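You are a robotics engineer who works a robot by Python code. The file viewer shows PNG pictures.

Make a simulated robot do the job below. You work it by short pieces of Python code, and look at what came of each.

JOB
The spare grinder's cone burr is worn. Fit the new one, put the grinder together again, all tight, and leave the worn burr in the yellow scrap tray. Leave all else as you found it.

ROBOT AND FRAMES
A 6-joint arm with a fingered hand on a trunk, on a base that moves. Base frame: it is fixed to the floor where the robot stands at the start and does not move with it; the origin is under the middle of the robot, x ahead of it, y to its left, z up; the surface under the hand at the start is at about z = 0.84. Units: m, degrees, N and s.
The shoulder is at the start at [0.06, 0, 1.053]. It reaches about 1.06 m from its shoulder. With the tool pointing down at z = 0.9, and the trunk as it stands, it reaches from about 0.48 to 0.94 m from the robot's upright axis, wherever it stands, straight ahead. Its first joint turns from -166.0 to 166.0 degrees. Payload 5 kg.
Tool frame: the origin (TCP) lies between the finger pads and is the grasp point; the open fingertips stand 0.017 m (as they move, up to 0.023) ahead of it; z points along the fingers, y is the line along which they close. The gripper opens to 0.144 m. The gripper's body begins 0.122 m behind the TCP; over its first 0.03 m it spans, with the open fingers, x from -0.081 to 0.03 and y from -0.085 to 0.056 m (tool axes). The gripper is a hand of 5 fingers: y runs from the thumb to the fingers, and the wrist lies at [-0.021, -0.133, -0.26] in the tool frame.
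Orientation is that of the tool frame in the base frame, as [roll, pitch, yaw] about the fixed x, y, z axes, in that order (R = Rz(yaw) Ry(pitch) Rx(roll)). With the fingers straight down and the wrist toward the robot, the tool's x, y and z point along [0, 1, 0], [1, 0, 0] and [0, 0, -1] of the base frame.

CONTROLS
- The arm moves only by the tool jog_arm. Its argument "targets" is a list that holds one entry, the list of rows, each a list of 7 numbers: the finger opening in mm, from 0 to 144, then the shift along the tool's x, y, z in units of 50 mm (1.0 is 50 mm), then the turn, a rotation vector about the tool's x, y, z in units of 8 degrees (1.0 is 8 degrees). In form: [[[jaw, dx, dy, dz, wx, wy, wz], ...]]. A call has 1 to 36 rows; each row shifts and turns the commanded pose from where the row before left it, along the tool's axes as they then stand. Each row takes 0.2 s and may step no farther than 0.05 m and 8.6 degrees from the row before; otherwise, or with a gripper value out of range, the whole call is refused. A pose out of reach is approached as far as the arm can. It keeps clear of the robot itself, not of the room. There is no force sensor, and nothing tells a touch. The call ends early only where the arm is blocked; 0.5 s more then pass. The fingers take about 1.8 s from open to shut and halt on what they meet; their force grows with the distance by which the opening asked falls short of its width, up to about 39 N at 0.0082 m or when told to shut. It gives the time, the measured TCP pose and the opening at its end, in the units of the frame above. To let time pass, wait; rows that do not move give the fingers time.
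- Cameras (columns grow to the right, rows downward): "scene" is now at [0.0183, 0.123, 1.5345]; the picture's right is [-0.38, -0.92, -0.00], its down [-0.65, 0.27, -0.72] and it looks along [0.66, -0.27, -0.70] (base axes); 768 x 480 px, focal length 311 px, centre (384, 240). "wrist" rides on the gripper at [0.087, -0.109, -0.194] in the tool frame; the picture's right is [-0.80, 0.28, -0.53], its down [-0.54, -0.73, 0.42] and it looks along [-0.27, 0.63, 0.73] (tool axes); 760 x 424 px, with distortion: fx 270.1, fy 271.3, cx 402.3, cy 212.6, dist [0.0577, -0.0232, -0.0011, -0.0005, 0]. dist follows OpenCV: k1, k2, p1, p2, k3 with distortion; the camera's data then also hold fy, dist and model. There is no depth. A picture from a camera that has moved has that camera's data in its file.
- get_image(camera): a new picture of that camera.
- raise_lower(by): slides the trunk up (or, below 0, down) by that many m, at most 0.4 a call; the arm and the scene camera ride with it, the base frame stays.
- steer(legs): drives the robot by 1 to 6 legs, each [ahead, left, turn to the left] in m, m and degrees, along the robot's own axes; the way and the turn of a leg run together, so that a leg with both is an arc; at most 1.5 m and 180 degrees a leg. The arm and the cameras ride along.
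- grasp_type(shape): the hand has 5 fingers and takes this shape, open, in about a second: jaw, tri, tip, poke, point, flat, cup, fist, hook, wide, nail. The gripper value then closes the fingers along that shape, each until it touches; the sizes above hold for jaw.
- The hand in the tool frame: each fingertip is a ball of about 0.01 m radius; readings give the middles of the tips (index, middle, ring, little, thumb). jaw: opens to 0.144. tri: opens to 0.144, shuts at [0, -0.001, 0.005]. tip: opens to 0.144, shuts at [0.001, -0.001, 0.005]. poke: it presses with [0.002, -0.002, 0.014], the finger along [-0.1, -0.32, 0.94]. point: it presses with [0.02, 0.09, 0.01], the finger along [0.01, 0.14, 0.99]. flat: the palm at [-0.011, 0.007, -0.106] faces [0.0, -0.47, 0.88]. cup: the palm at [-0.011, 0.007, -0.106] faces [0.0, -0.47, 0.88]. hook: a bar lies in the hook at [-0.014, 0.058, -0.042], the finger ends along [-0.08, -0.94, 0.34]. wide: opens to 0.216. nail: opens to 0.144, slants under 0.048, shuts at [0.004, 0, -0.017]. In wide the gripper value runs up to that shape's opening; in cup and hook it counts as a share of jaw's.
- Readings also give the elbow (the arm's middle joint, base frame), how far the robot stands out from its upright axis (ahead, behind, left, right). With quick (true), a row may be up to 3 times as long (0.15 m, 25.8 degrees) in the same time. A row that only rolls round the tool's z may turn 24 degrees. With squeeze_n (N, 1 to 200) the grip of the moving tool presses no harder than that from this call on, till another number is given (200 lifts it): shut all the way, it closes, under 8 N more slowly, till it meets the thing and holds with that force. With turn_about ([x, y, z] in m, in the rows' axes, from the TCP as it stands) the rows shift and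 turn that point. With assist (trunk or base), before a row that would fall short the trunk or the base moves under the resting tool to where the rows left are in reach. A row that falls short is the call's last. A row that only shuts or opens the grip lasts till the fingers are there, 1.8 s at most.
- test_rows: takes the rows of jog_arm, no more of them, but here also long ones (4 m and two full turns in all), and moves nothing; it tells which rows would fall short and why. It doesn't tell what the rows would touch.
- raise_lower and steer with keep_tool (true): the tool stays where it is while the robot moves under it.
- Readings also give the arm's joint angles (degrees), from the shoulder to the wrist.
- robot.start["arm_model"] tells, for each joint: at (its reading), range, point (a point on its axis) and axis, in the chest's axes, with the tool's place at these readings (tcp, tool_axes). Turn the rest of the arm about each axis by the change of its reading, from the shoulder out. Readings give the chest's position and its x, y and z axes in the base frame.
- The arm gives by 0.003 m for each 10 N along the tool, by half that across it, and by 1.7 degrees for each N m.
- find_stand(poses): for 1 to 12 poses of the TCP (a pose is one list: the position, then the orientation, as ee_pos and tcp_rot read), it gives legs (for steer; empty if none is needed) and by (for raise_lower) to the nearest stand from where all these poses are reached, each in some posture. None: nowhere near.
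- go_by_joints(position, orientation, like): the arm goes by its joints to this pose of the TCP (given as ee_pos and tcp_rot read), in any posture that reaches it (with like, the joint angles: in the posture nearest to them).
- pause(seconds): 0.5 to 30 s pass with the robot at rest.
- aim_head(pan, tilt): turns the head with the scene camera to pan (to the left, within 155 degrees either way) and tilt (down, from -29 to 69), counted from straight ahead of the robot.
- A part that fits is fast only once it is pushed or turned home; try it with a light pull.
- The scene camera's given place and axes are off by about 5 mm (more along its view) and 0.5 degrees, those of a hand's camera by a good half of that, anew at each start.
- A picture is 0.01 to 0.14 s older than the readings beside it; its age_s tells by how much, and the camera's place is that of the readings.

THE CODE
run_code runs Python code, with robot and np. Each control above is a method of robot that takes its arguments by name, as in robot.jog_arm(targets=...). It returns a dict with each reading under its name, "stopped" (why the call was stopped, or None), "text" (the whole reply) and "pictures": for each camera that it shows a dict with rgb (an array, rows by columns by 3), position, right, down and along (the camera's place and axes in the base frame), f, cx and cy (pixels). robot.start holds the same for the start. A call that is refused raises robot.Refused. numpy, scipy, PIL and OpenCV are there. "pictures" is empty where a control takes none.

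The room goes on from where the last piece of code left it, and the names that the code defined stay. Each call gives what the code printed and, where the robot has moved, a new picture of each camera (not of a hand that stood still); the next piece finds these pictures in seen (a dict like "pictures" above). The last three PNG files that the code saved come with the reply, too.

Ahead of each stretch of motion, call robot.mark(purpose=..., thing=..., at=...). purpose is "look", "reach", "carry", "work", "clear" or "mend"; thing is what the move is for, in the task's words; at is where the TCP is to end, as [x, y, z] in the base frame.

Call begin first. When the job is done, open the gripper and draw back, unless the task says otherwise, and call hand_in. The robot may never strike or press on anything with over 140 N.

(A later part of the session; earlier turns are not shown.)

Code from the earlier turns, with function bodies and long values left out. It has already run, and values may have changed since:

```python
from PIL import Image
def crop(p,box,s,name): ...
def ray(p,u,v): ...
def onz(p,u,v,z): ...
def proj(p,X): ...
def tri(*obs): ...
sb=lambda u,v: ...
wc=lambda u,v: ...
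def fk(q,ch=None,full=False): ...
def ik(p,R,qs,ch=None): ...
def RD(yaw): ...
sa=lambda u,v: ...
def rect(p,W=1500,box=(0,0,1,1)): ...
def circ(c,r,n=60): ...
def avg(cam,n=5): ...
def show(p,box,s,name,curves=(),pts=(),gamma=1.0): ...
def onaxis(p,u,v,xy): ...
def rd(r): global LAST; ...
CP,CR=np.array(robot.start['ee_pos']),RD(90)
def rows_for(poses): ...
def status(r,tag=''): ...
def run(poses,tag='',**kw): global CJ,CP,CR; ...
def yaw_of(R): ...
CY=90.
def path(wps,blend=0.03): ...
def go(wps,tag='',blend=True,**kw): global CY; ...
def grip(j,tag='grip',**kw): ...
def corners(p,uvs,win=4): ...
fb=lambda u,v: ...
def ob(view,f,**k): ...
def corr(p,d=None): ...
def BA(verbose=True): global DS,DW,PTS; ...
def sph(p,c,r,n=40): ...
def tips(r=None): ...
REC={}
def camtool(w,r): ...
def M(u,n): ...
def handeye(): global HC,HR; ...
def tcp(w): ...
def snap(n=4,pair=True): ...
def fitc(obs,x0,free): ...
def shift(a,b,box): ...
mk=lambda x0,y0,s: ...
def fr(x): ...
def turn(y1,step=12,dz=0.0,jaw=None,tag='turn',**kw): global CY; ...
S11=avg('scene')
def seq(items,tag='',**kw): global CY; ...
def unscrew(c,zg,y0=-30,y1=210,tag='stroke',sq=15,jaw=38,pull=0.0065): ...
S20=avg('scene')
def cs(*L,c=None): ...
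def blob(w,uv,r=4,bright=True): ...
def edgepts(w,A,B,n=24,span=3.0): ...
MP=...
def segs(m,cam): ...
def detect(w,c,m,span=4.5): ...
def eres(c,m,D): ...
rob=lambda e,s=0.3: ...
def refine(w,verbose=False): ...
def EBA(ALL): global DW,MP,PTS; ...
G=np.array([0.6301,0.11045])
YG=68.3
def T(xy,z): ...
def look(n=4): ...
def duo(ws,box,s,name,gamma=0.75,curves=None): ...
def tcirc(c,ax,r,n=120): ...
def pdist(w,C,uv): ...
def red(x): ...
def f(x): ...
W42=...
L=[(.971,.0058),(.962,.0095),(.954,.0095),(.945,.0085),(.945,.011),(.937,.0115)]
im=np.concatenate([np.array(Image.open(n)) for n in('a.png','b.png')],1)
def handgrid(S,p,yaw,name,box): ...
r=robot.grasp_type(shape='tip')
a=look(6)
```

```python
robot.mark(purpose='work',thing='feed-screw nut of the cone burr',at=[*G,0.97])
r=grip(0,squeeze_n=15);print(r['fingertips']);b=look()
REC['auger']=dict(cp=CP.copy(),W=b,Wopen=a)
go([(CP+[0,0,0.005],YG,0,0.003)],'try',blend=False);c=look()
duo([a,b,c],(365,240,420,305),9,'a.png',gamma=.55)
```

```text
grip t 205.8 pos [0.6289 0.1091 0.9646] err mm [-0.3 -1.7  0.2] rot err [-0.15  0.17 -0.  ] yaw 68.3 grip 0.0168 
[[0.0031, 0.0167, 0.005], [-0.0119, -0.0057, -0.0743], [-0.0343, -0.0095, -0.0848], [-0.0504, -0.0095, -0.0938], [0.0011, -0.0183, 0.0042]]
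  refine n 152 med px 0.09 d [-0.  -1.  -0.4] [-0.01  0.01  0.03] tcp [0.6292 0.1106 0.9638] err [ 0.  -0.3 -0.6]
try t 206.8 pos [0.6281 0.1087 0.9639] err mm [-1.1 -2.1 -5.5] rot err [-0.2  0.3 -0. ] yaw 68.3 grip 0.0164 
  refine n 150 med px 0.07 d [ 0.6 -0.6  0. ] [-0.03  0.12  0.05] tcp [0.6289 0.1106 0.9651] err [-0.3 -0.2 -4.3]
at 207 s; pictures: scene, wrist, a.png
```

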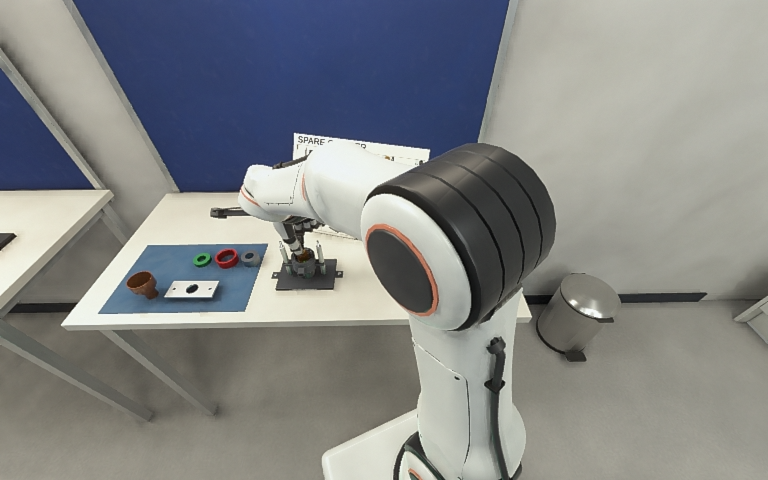

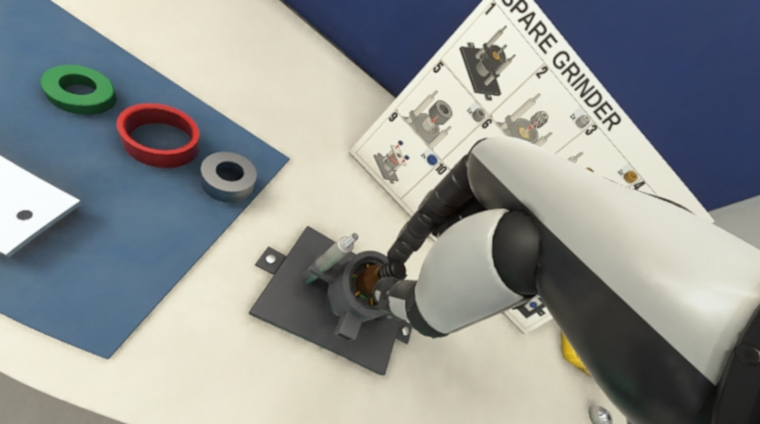

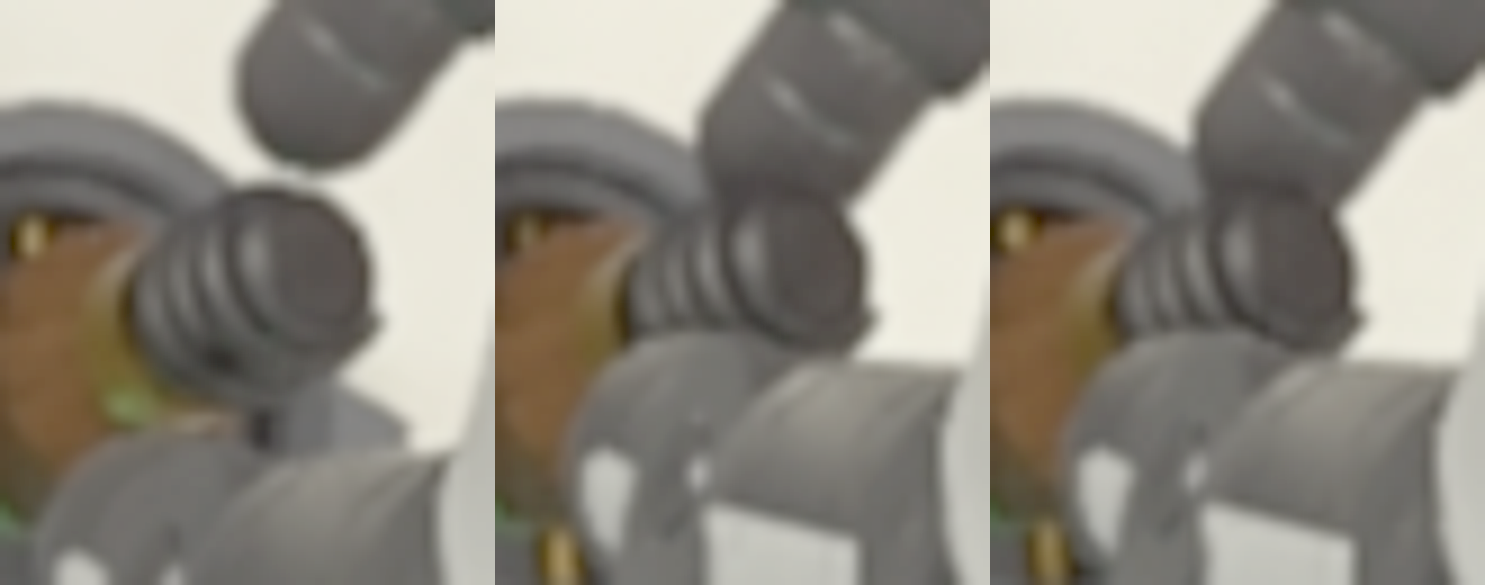

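```python
r=seq([('to',REC['auger']['cp']),('turn',YG+32,8)],'twist',squeeze_n=25);print(r['fingertips']);d=look(6)
duo([b,d],(350,240,420,315),10,'a.png',gamma=.55)
```

```text
twist t 208.1 pos [0.6292 0.1084 0.9644] err mm [ 0.  -2.4  0. ] rot err [-0.41  0.03 -0.  ] yaw 100.3 grip 0.0145 
[[0.0041, 0.0161, 0.0051], [-0.0124, -0.0032, -0.0836], [-0.0351, -0.006, -0.0932], [-0.052, -0.0079, -0.1004], [0.0007, -0.0183, 0.0037]]
  refine n 152 med px 0.1 d [ 0.3 -0.5 -0. ] [ 0.01 -0.1   0.05] tcp [0.6299 0.1098 0.9647] err [ 0.7 -1.   0.3]
at 208 s; pictures: scene, wrist, a.png
```

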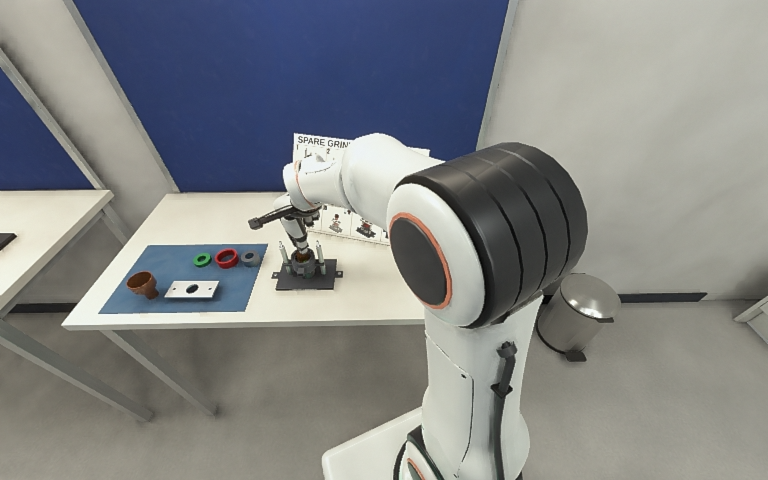

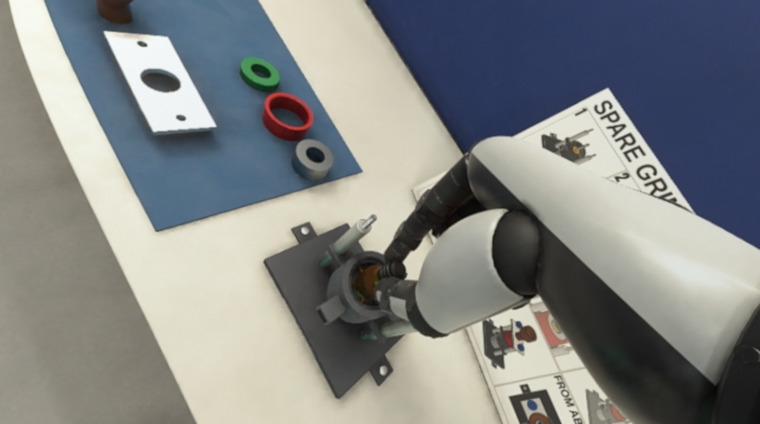

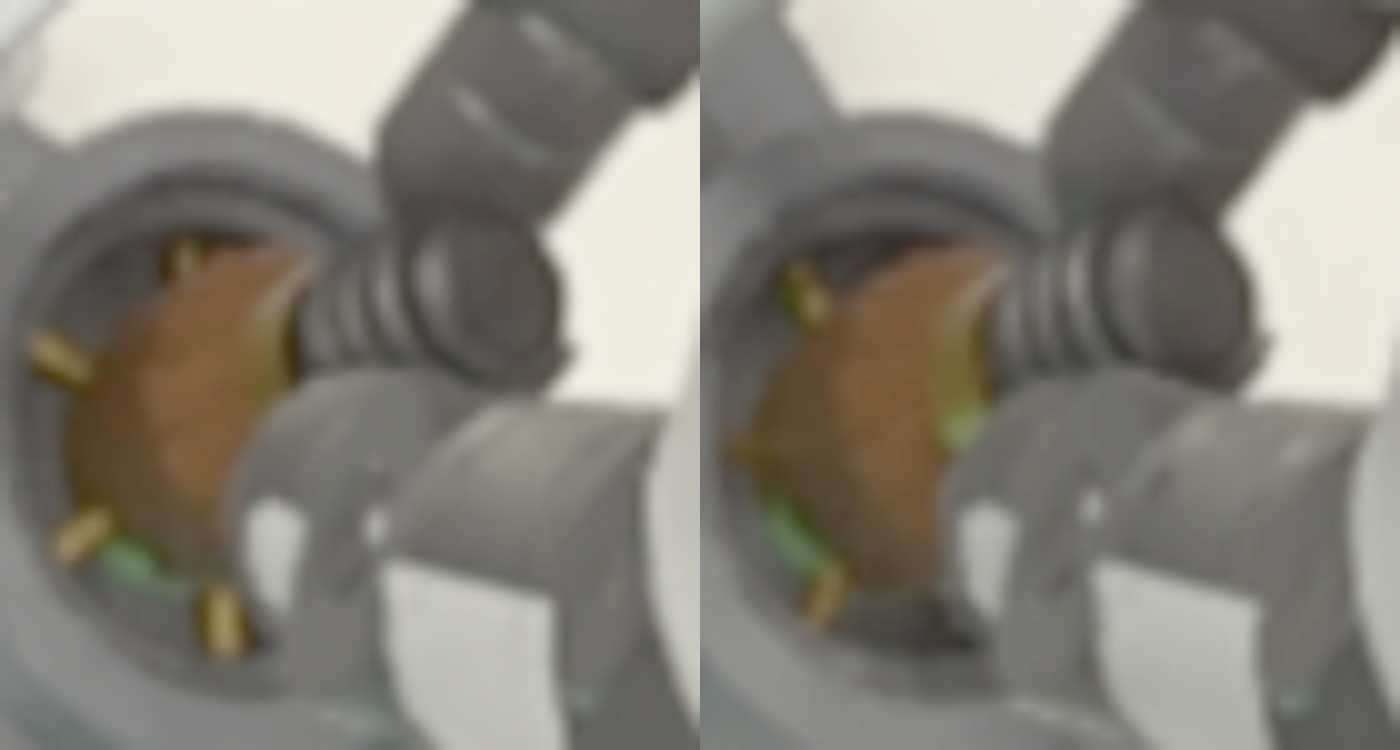

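```python
ZA=0.9648
r=seq([('turn',YG+60,14)],'twist',squeeze_n=18);e1=look();S1=corr(avg('scene'))
r=seq([('jaw',30),('turn',YG-60,20)],'back');e2=look();S2=corr(avg('scene'))
duo([e1,e2],(330,195,470,365),5,'a.png',gamma=.7)
duo([S1,S2],(270,215,340,285),10,'b.png',gamma=.8)
```

```text
twist t 209.3 pos [0.6296 0.1084 0.9645] err mm [ 0.4 -2.4  0.1] rot err [ 0.11 -0.3  -0.1 ] yaw 128.2 grip 0.0148 
  refine n 163 med px 0.13 d [ 0.4 -2.   0.1] [-0.    0.06  0.04] tcp [0.6303 0.1093 0.9651] err [ 1.1 -1.5  0.7]
back t 212.8 pos [0.6292 0.1108 0.9639] err mm [ 0.  -0.  -0.5] rot err [-0.07 -0.21 -0.3 ] yaw 8.0 grip 0.03 
  refine n 104 med px 0.1 d [-0.3 -0.4  0.5] [ 0.1  -0.07 -0.05] tcp [0.6302 0.1114 0.9642] err [ 1.   0.6 -0.2]
at 213 s; pictures: scene, wrist, a.png, b.png
```

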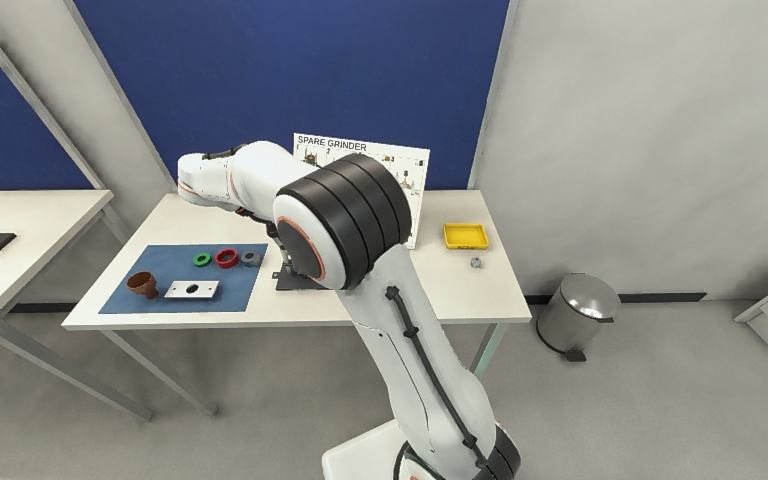

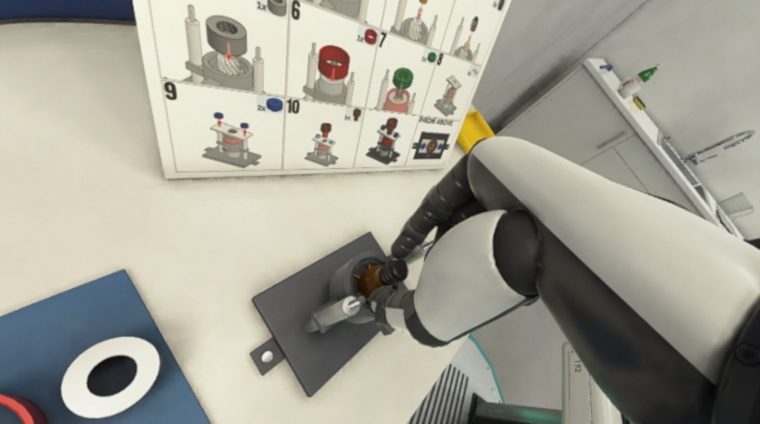

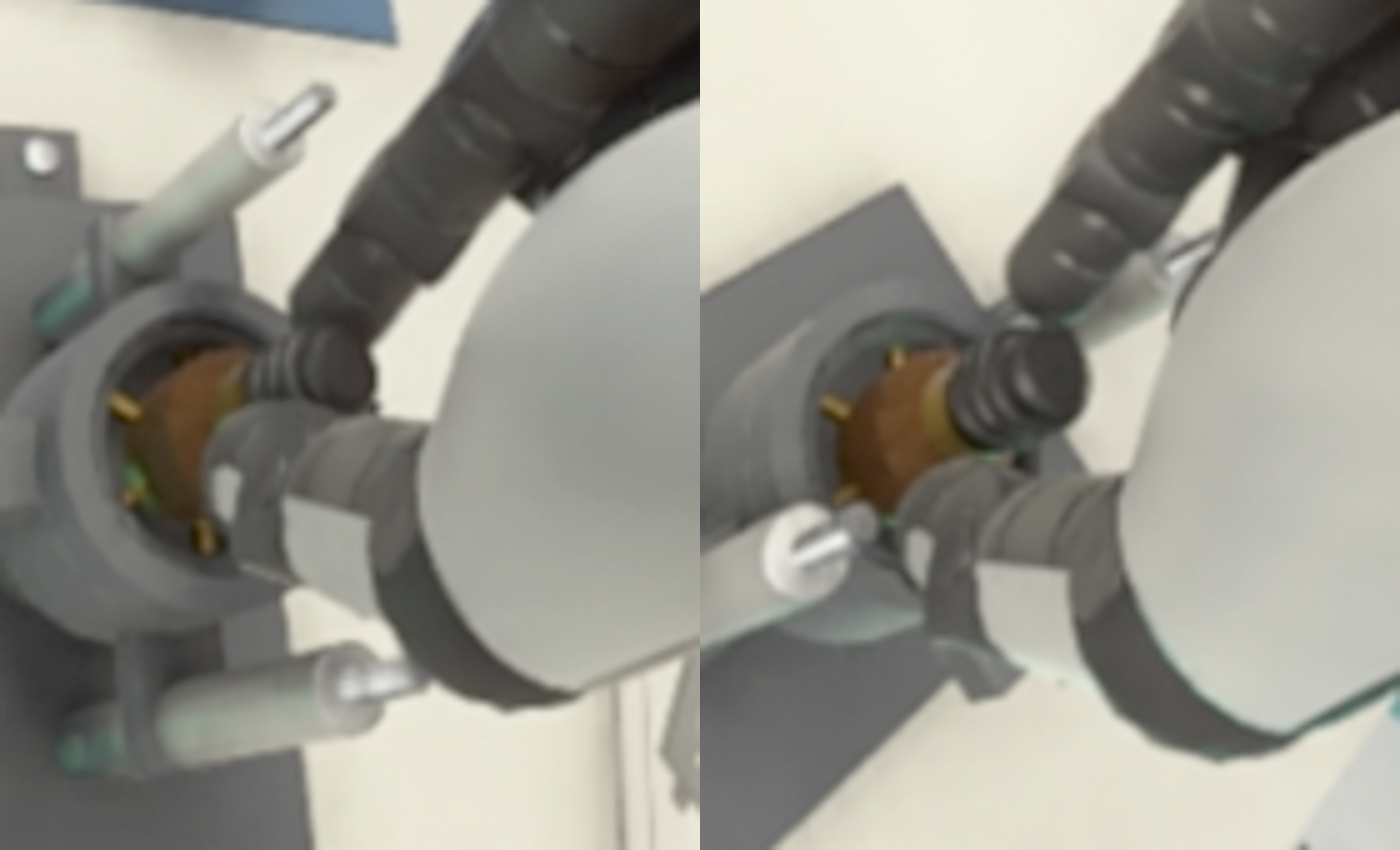

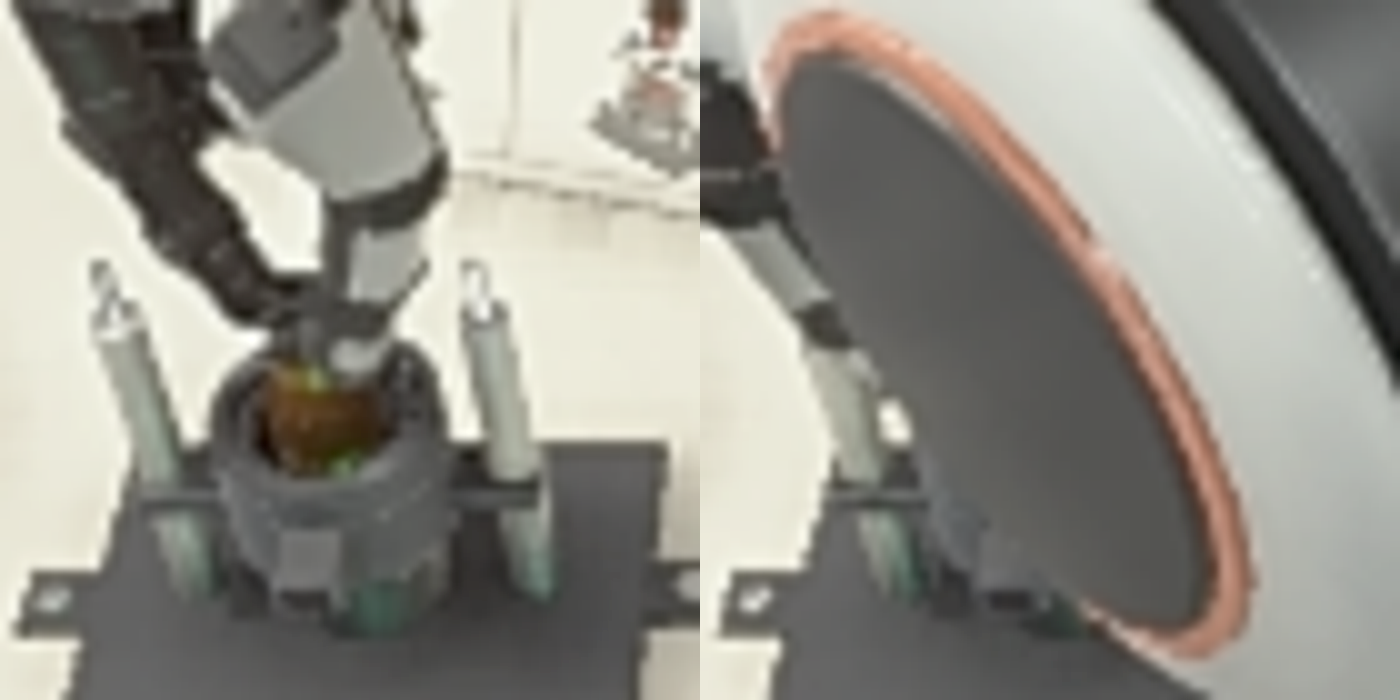

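```python
totA=60;hist=[]
def aug_strokes(n,first=False):
    global totA,ZA
    for k in range(n):
        pre=[] if (first and k==0) else [('to',T(G,ZA)),('jaw',29),('turn',YG-63,21)]
        y0=CY if (first and k==0) else YG-63
        seq(pre+[('jaw',0),('turn',YG+63,14),('to',T(G,ZA+.0035))],'stroke',squeeze_n=16);totA+=YG+63-y0
        w=look();hist.append(w);ez=w['tcp'][2]-CP[2];print('total',totA,'ez',round(ez*1e3,1));ZA+=0.0003
        if ez>-0.0009: return True
    return False
print(aug_strokes(3,True))
duo([e1]+hist,(368,245,418,300),7,'a.png',gamma=.55)
```

```text
stroke t 216.7 pos [0.6316 0.1096 0.965 ] err mm [ 2.4 -1.3 -2.7] rot err [-0.23 -0.2   0.1 ] yaw 131.4 grip 0.0148 
  refine n 158 med px 0.11 d [-0.4 -0.1 -0.8] [-0.08 -0.01 -0.07] tcp [0.6298 0.1097 0.9654] err [ 0.6 -1.2 -2.3]
total 183.0 ez -2.3
stroke t 223.6 pos [0.6275 0.1111 0.9657] err mm [-1.7  0.3 -2.3] rot err [-0.05  0.36 -0.1 ] yaw 131.2 grip 0.0132 
  refine n 161 med px 0.13 d [ 0.2 -1.  -0.6] [-0.09 -0.03 -0.13] tcp [0.6283 0.1112 0.9665] err [-0.9  0.4 -1.5]
total 309.0 ez -1.5
stroke t 230.9 pos [0.63   0.1106 0.9661] err mm [ 0.8 -0.3 -2.2] rot err [-0.14  0.01 -0.2 ] yaw 131.1 grip 0.0125 
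  refine n 163 med px 0.12 d [ 0.1 -0.4 -1. ] [-0.05  0.04  0.04] tcp [0.6294 0.111  0.9669] err [ 0.2  0.1 -1.4]
total 435.0 ez -1.4
False
at 231 s; pictures: scene, wrist, a.png
```

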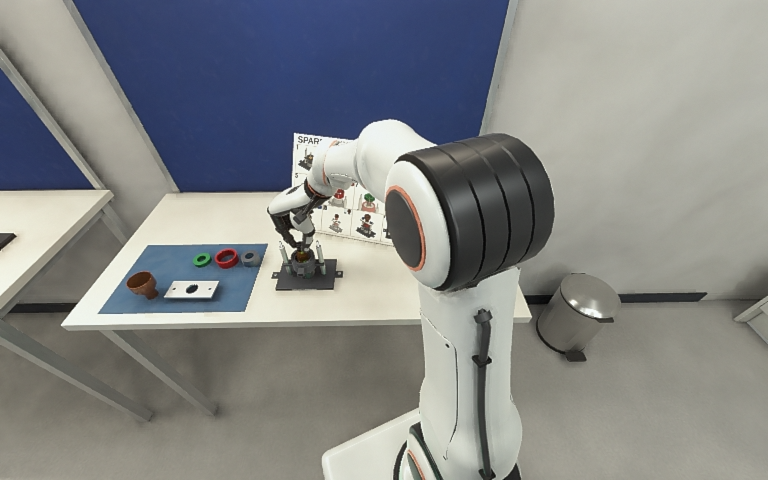

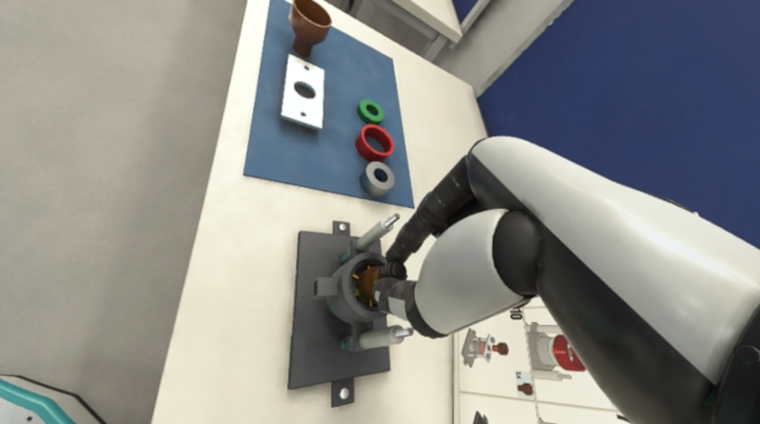

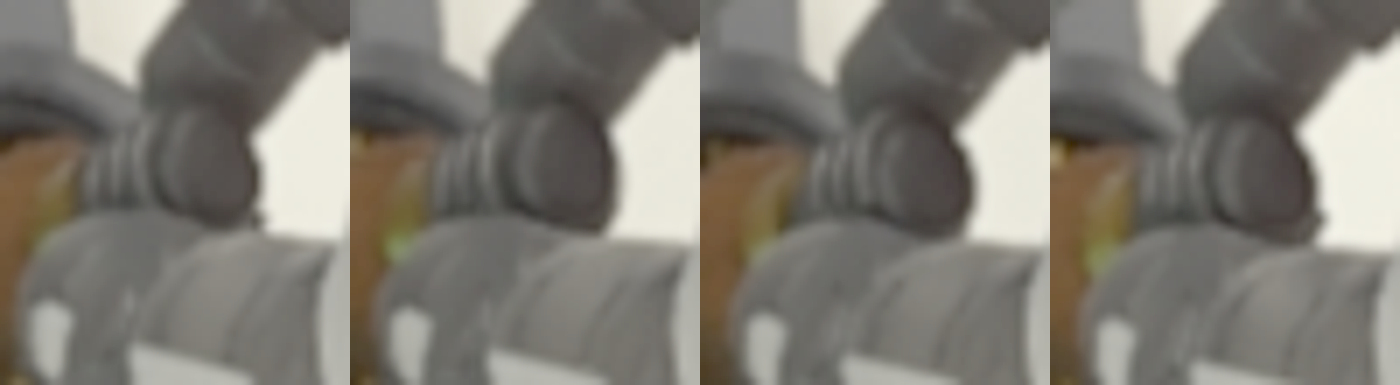

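```python
ZA+=0.0003;hist=[]
print(aug_strokes(4))
duo(hist,(368,245,418,300),7,'a.png',gamma=.55)
```

```text
stroke t 237.9 pos [0.6303 0.1102 0.966 ] err mm [ 1.1 -0.6 -2.9] rot err [-0.07  0.08 -0.1 ] yaw 131.2 grip 0.0151 
  refine n 162 med px 0.14 d [ 0.6 -1.2 -1.6] [-0.03 -0.03 -0.14] tcp [0.6297 0.1105 0.9666] err [ 0.5 -0.3 -2.3]
total 561.0 ez -2.3
stroke t 244.9 pos [0.628  0.1105 0.9661] err mm [-1.2 -0.4 -3.1] rot err [-0.13  0.15  0.  ] yaw 131.3 grip 0.0163 
  refine n 163 med px 0.14 d [ 0.2 -1.9 -0.5] [ 0.   -0.05 -0.12] tcp [0.6288 0.1113 0.9668] err [-0.4  0.5 -2.4]
total 687.0 ez -2.4
stroke t 251.7 pos [0.6312 0.11   0.967 ] err mm [ 2.  -0.9 -2.5] rot err [-0.13  0.15  0.1 ] yaw 131.4 grip 0.0152 
  refine n 163 med px 0.12 d [-0.1 -0.9 -0.8] [-0.07  0.04 -0.02] tcp [0.6298 0.1104 0.9674] err [ 0.6 -0.4 -2.1]
total 813.0 ez -2.1
stroke t 258.7 pos [0.6287 0.1094 0.9679] err mm [-0.5 -1.5 -1.9] rot err [-0.12  0.29  0.  ] yaw 131.3 grip 0.0166 
  refine n 164 med px 0.13 d [-0.3 -1.9 -0.9] [-0.02 -0.03 -0.11] tcp [0.629  0.1104 0.9686] err [-0.2 -0.5 -1.2]
total 939.0 ez -1.2
False
at 259 s; pictures: scene, wrist, a.png
```

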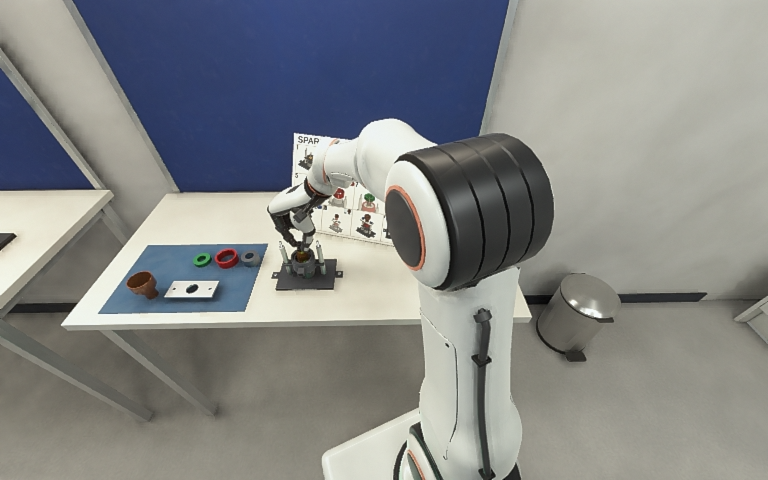

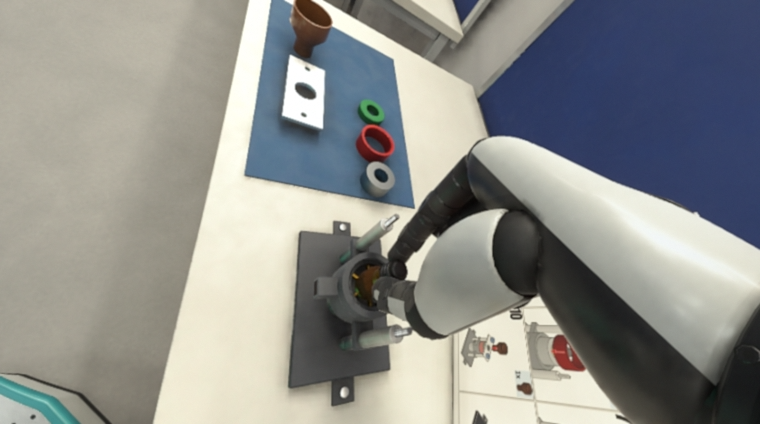

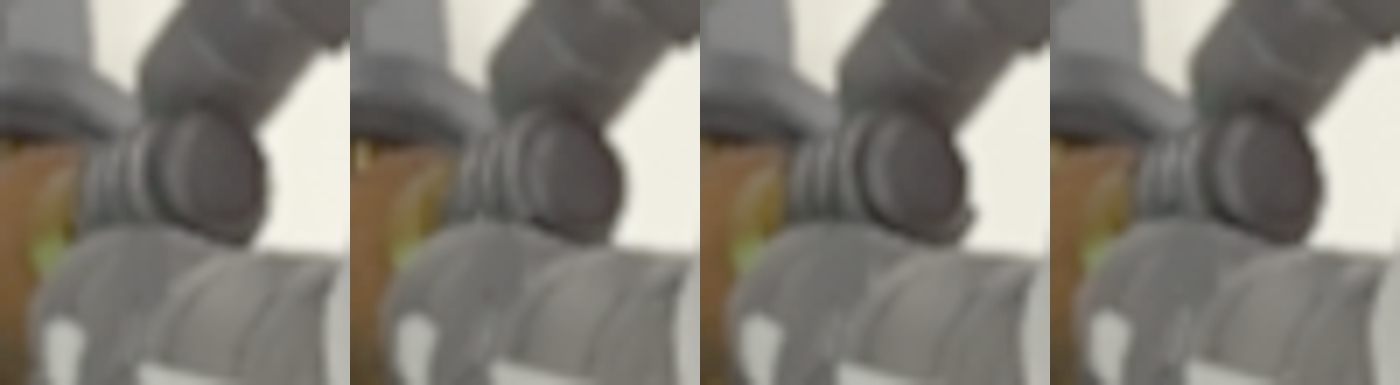

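```python
ZA+=0.0005;hist=[]
print(aug_strokes(3))
duo(hist,(368,245,418,300),7,'a.png',gamma=.55)
```

```text
stroke t 265.9 pos [0.6294 0.1086 0.9685] err mm [ 0.2 -2.3 -2.1] rot err [ 0.06 -0.22 -0.1 ] yaw 131.2 grip 0.0141 
  refine n 160 med px 0.13 d [ 0.  -0.2 -1.1] [-0.09  0.01 -0.02] tcp [0.63   0.1108 0.9687] err [ 0.8 -0.  -1.9]
total 1065.0 ez -1.9
stroke t 273.0 pos [0.6283 0.1084 0.9718] err mm [-0.9 -2.5  0.9] rot err [-0.37 -0.19 -0.1 ] yaw 131.2 grip 0.0147 
  refine n 163 med px 0.12 d [-0.4 -0.6 -0. ] [-0.1  -0.05 -0.11] tcp [0.629  0.1095 0.9721] err [-0.2 -1.4  1.2]
total 1191.0 ez 1.2
True
at 273 s; pictures: scene, wrist, a.png
```

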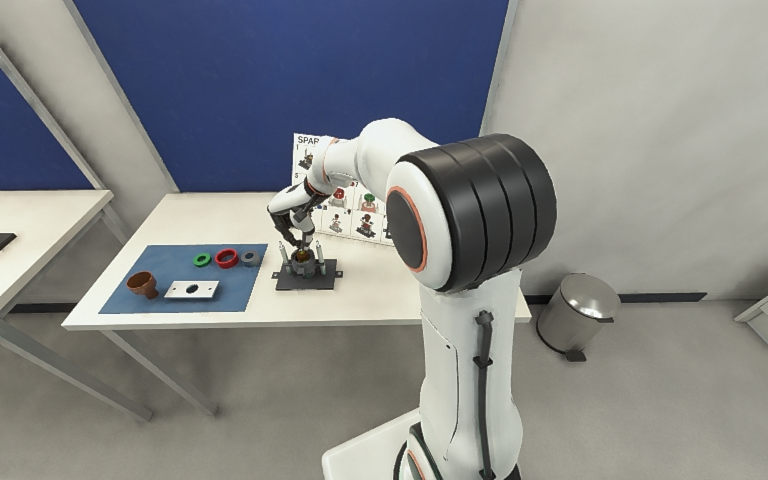

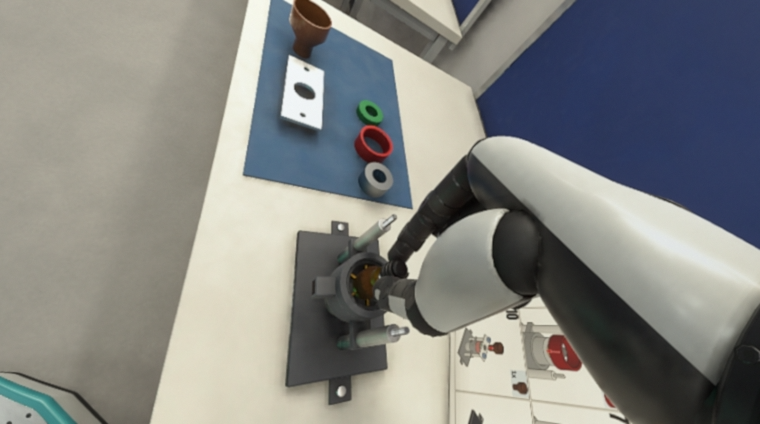

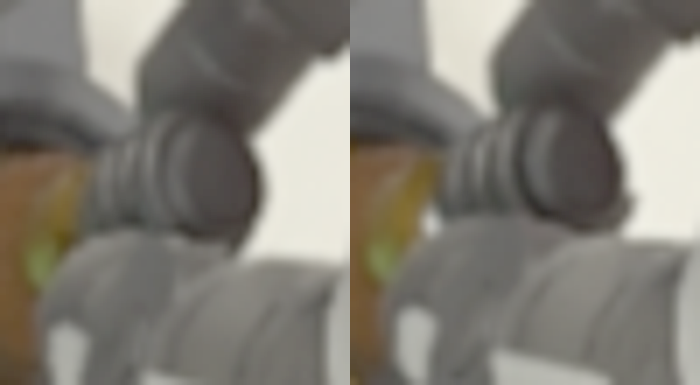

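```python
REC['auger']['Wfree']=hist[-1]
AP=M(.19,-.03)
robot.mark(purpose='carry',thing='feed-screw nut of the cone burr',at=[*AP,0.862])
go([(T(G,1.012),CY,0,0.007)],'lift',blend=False);d=look(8);REC['auger']['Wup']=d;t=d['tcp']
def held(t,*L): return [circ([*t[:2],t[2]+z],r) for z,r in L]
g=show(d,(340,245,420,315),13,'a.png',held(t,(.006,.0058),(-.019,.008)),gamma=.6)
S=corr(avg('scene',6));show(S,(280,215,325,275),16,'b.png',held(t,(.006,.0058),(-.019,.008)),gamma=.8);
```

```text
lift t 274.7 pos [0.6292 0.1081 1.0116] err mm [ 0.  -2.8  0.2] rot err [-0.23 -0.2  -0.2 ] yaw 131.1 grip 0.015 
  refine n 179 med px 0.17 d [ 0.1 -0.6 -0.8] [-0.02  0.04 -0.05] tcp [0.63   0.109  1.0126] err [ 0.8 -1.8  1.2]
at 275 s; pictures: scene, wrist, a.png, b.png
```

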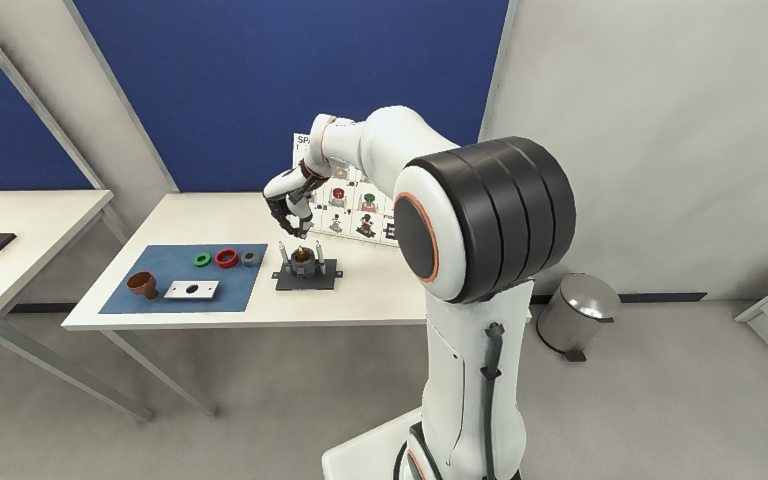

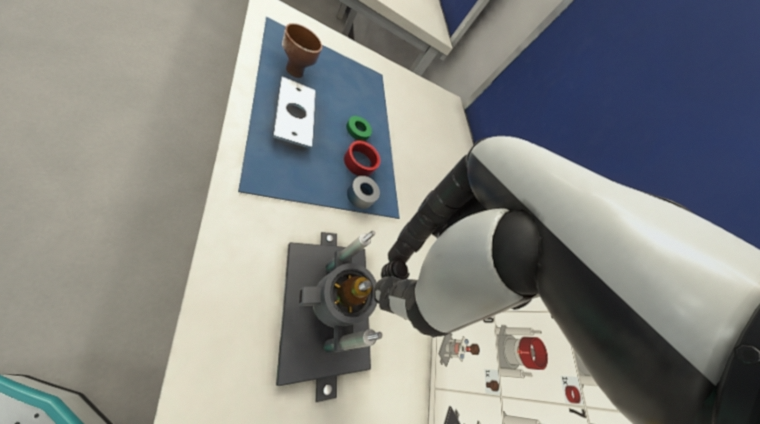

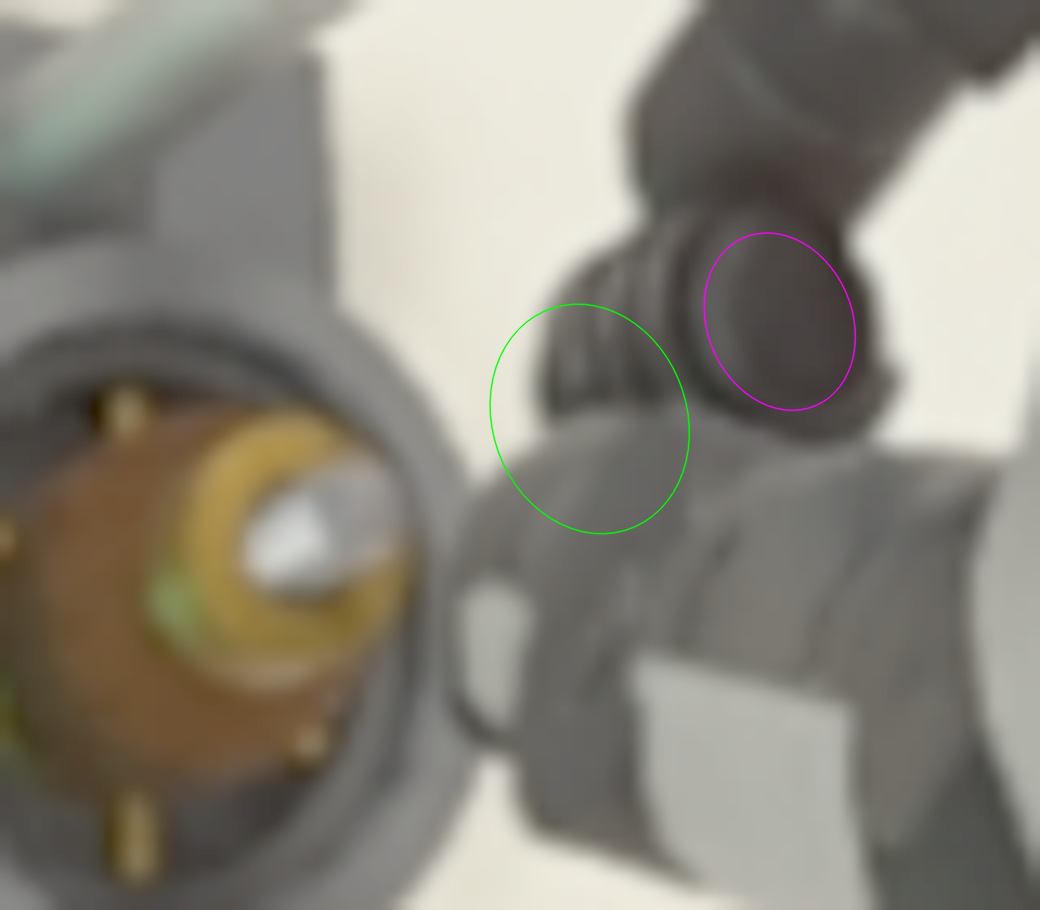

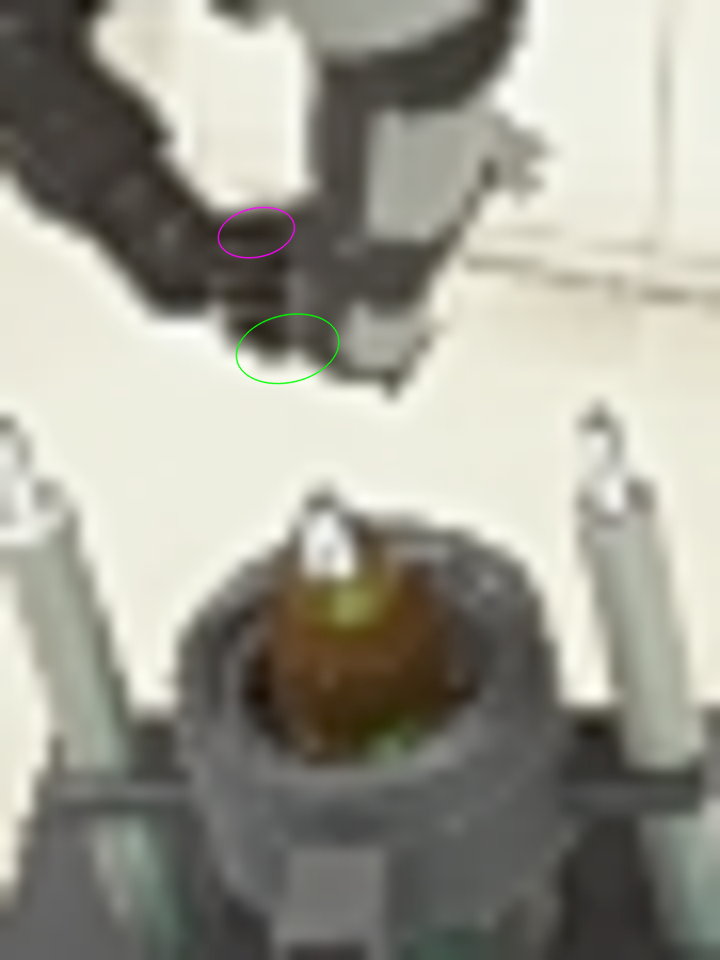

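```python
print('aug bottom',fitc([(d,[g(*q) for q in [(545,410),(538,370),(548,315),(578,268),(615,243)]])],[*t[:2],t[2]-.013,.008],[2])[0]-np.r_[t,0])
print('aug bottom',fitc([(d,[g(*q) for q in [(545,410),(538,370),(548,315),(578,268),(615,243)]])],[*t[:2],t[2]-.013,.008],[2,3])[0]-np.r_[t,0])
print('spacer top',fitc([(d,[g(*q) for q in [(275,420),(215,450),(185,530),(205,610),(260,655),(330,660),(390,620),(410,570)]])],[*G,.95,.01],[2,3]))
print('spacer bot',fitc([(d,[g(*q) for q in [(150,590),(175,645),(230,685),(290,688)]])],[*G,.94,.0102],[2]))
print('shaft tip',onaxis(d,*g(358,505),G))
print('burr shoulder',fitc([(d,[g(*q) for q in [(45,580),(55,510),(120,440),(200,405),(75,690),(130,760),(210,775)]])],[*G,.93,.015],[2,3]))
show(d,(330,265,385,320),17,'a.png',cs((.951,.0102),(.941,.0102),(.9645,.004),(.929,.0148),(.917,.0148),(.921,.0255)),gamma=.6);
```

```text
aug bottom [ 0.      0.     -0.0114  0.008 ]
aug bottom [ 0.      0.     -0.0089  0.0097]
spacer top (array([0.6301, 0.1105, 0.9478, 0.0097]), array([ 0.28,  0.51,  0.23,  0.08, -0.4 , -0.57, -0.17,  0.04]))
spacer bot (array([0.6301, 0.1105, 0.9413, 0.0102]), array([ 0.09,  0.07, -0.13, -0.3 ]))
shaft tip [0.6301 0.1111 0.9586]
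burr shoulder (array([0.6301, 0.1105, 0.9316, 0.015 ]), array([-0.08,  0.33, -0.38,  0.21, -0.26,  0.49, -0.3 ]))
at 275 s; pictures: a.png
```

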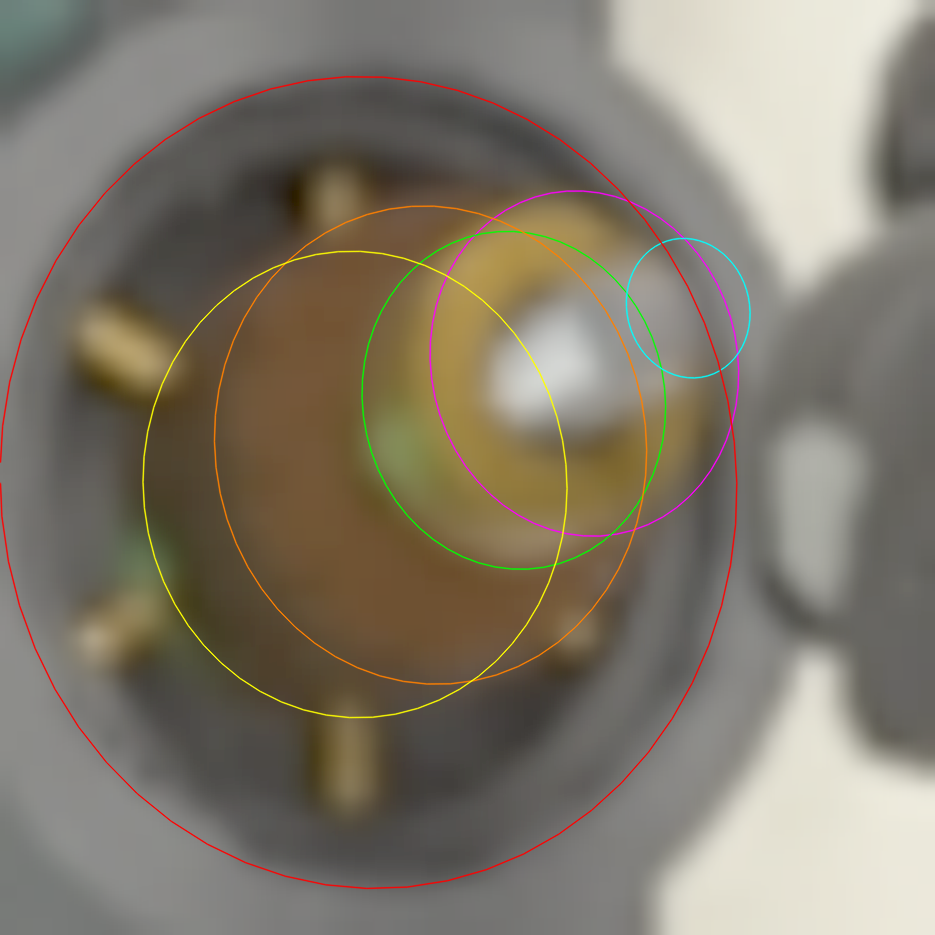

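```python
AP=M(.195,-.032);SP=M(.162,-.088)
robot.mark(purpose='carry',thing='feed-screw nut of the cone burr',at=[*AP,0.859])
go([(T(M(.11,-.02),1.012),95,0,0.03),(T(AP,0.885),75,0,0.032),(T(AP,0.8588),75,0,0.007)],'auger down')
a=look(6);print(LAST['fingertips'])
duo([d,a],(365,240,425,305),10,'a.png',gamma=.55)
```

```text
auger down t 278.1 pos [0.672  0.3028 0.8602] err mm [ 0.4 -1.1  2. ] rot err [ 0.29 -0.08  0.2 ] yaw 75.2 grip 0.0151 
  refine n 60 med px 0.07 d [-0.1 -0.1  0.2] [-0.02  0.05 -0.06] tcp [0.6728 0.3039 0.8602] err [1.2 0.  2. ]
[[0.0008, 0.0174, 0.0047], [-0.0125, -0.0031, -0.0832], [-0.036, -0.0058, -0.0934], [-0.0522, -0.0075, -0.1008], [-0.0017, -0.0183, 0.0038]]
at 278 s; pictures: scene, wrist, a.png
```

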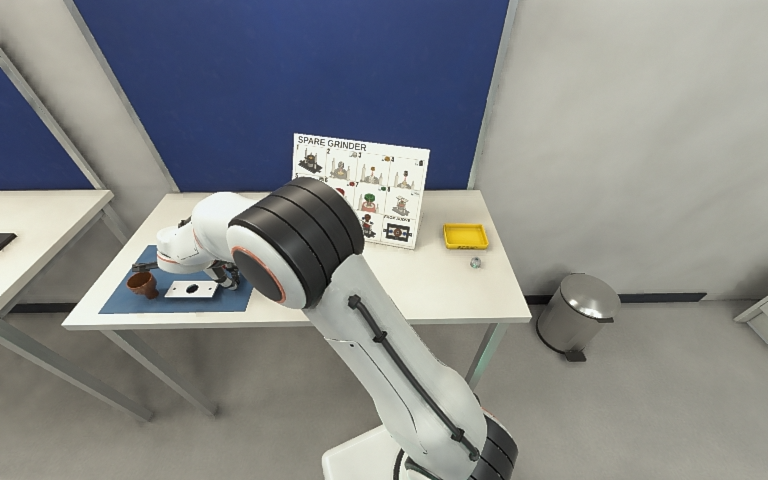

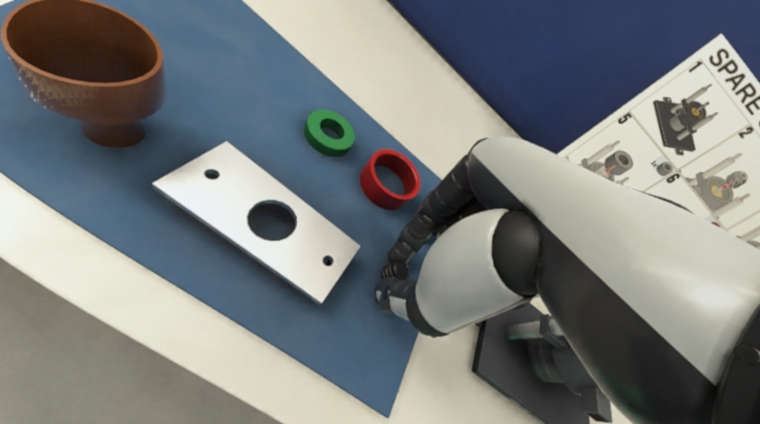

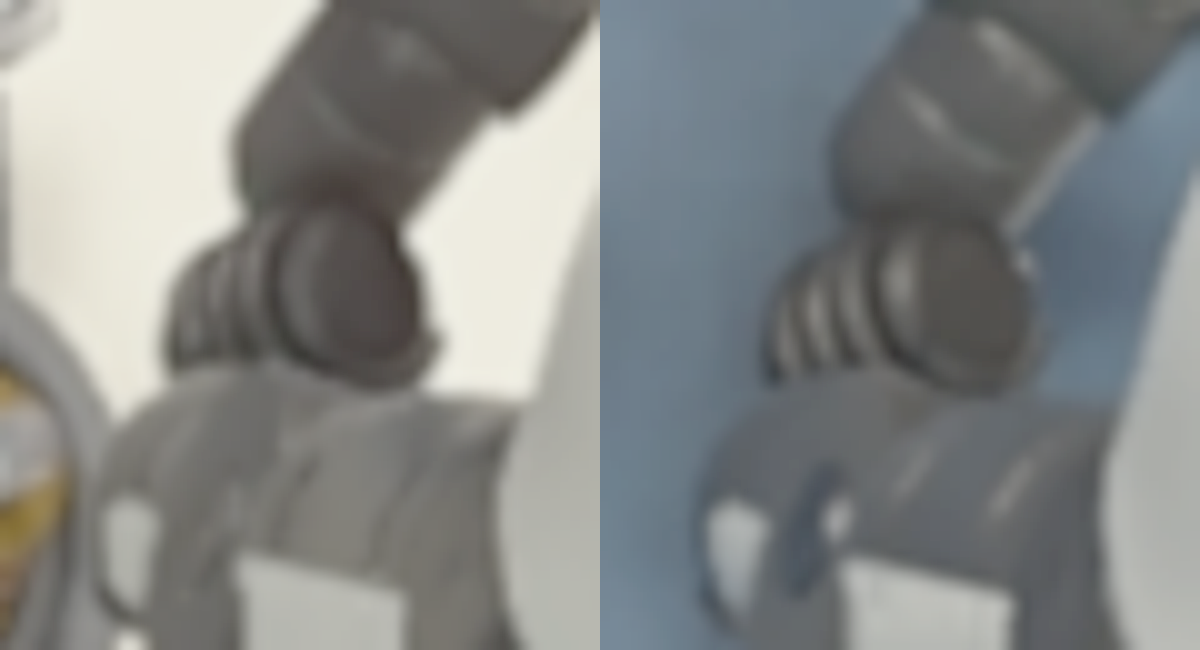

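```python
robot.mark(purpose='clear',thing='feed-screw nut of the cone burr',at=[*AP,0.90])
seq([('jaw',21),('jaw',32)],'open');b=look(6)
REC['auger'].update(place=CP.copy(),pyaw=75,Wplace=a,Wrel=b)
duo([a,b],(365,240,425,305),10,'a.png',gamma=.55)
```

```text
open t 279.8 pos [0.6718 0.3027 0.8605] err mm [ 0.2 -1.2  2.3] rot err [ 0.29 -0.08  0.2 ] yaw 75.2 grip 0.0367 
  refine n 59 med px 0.07 d [-0.2 -0.   0.3] [-0.02  0.04 -0.07] tcp [0.6726 0.3037 0.8604] err [ 1.1 -0.1  2.2]
at 280 s; pictures: scene, wrist, a.png
```

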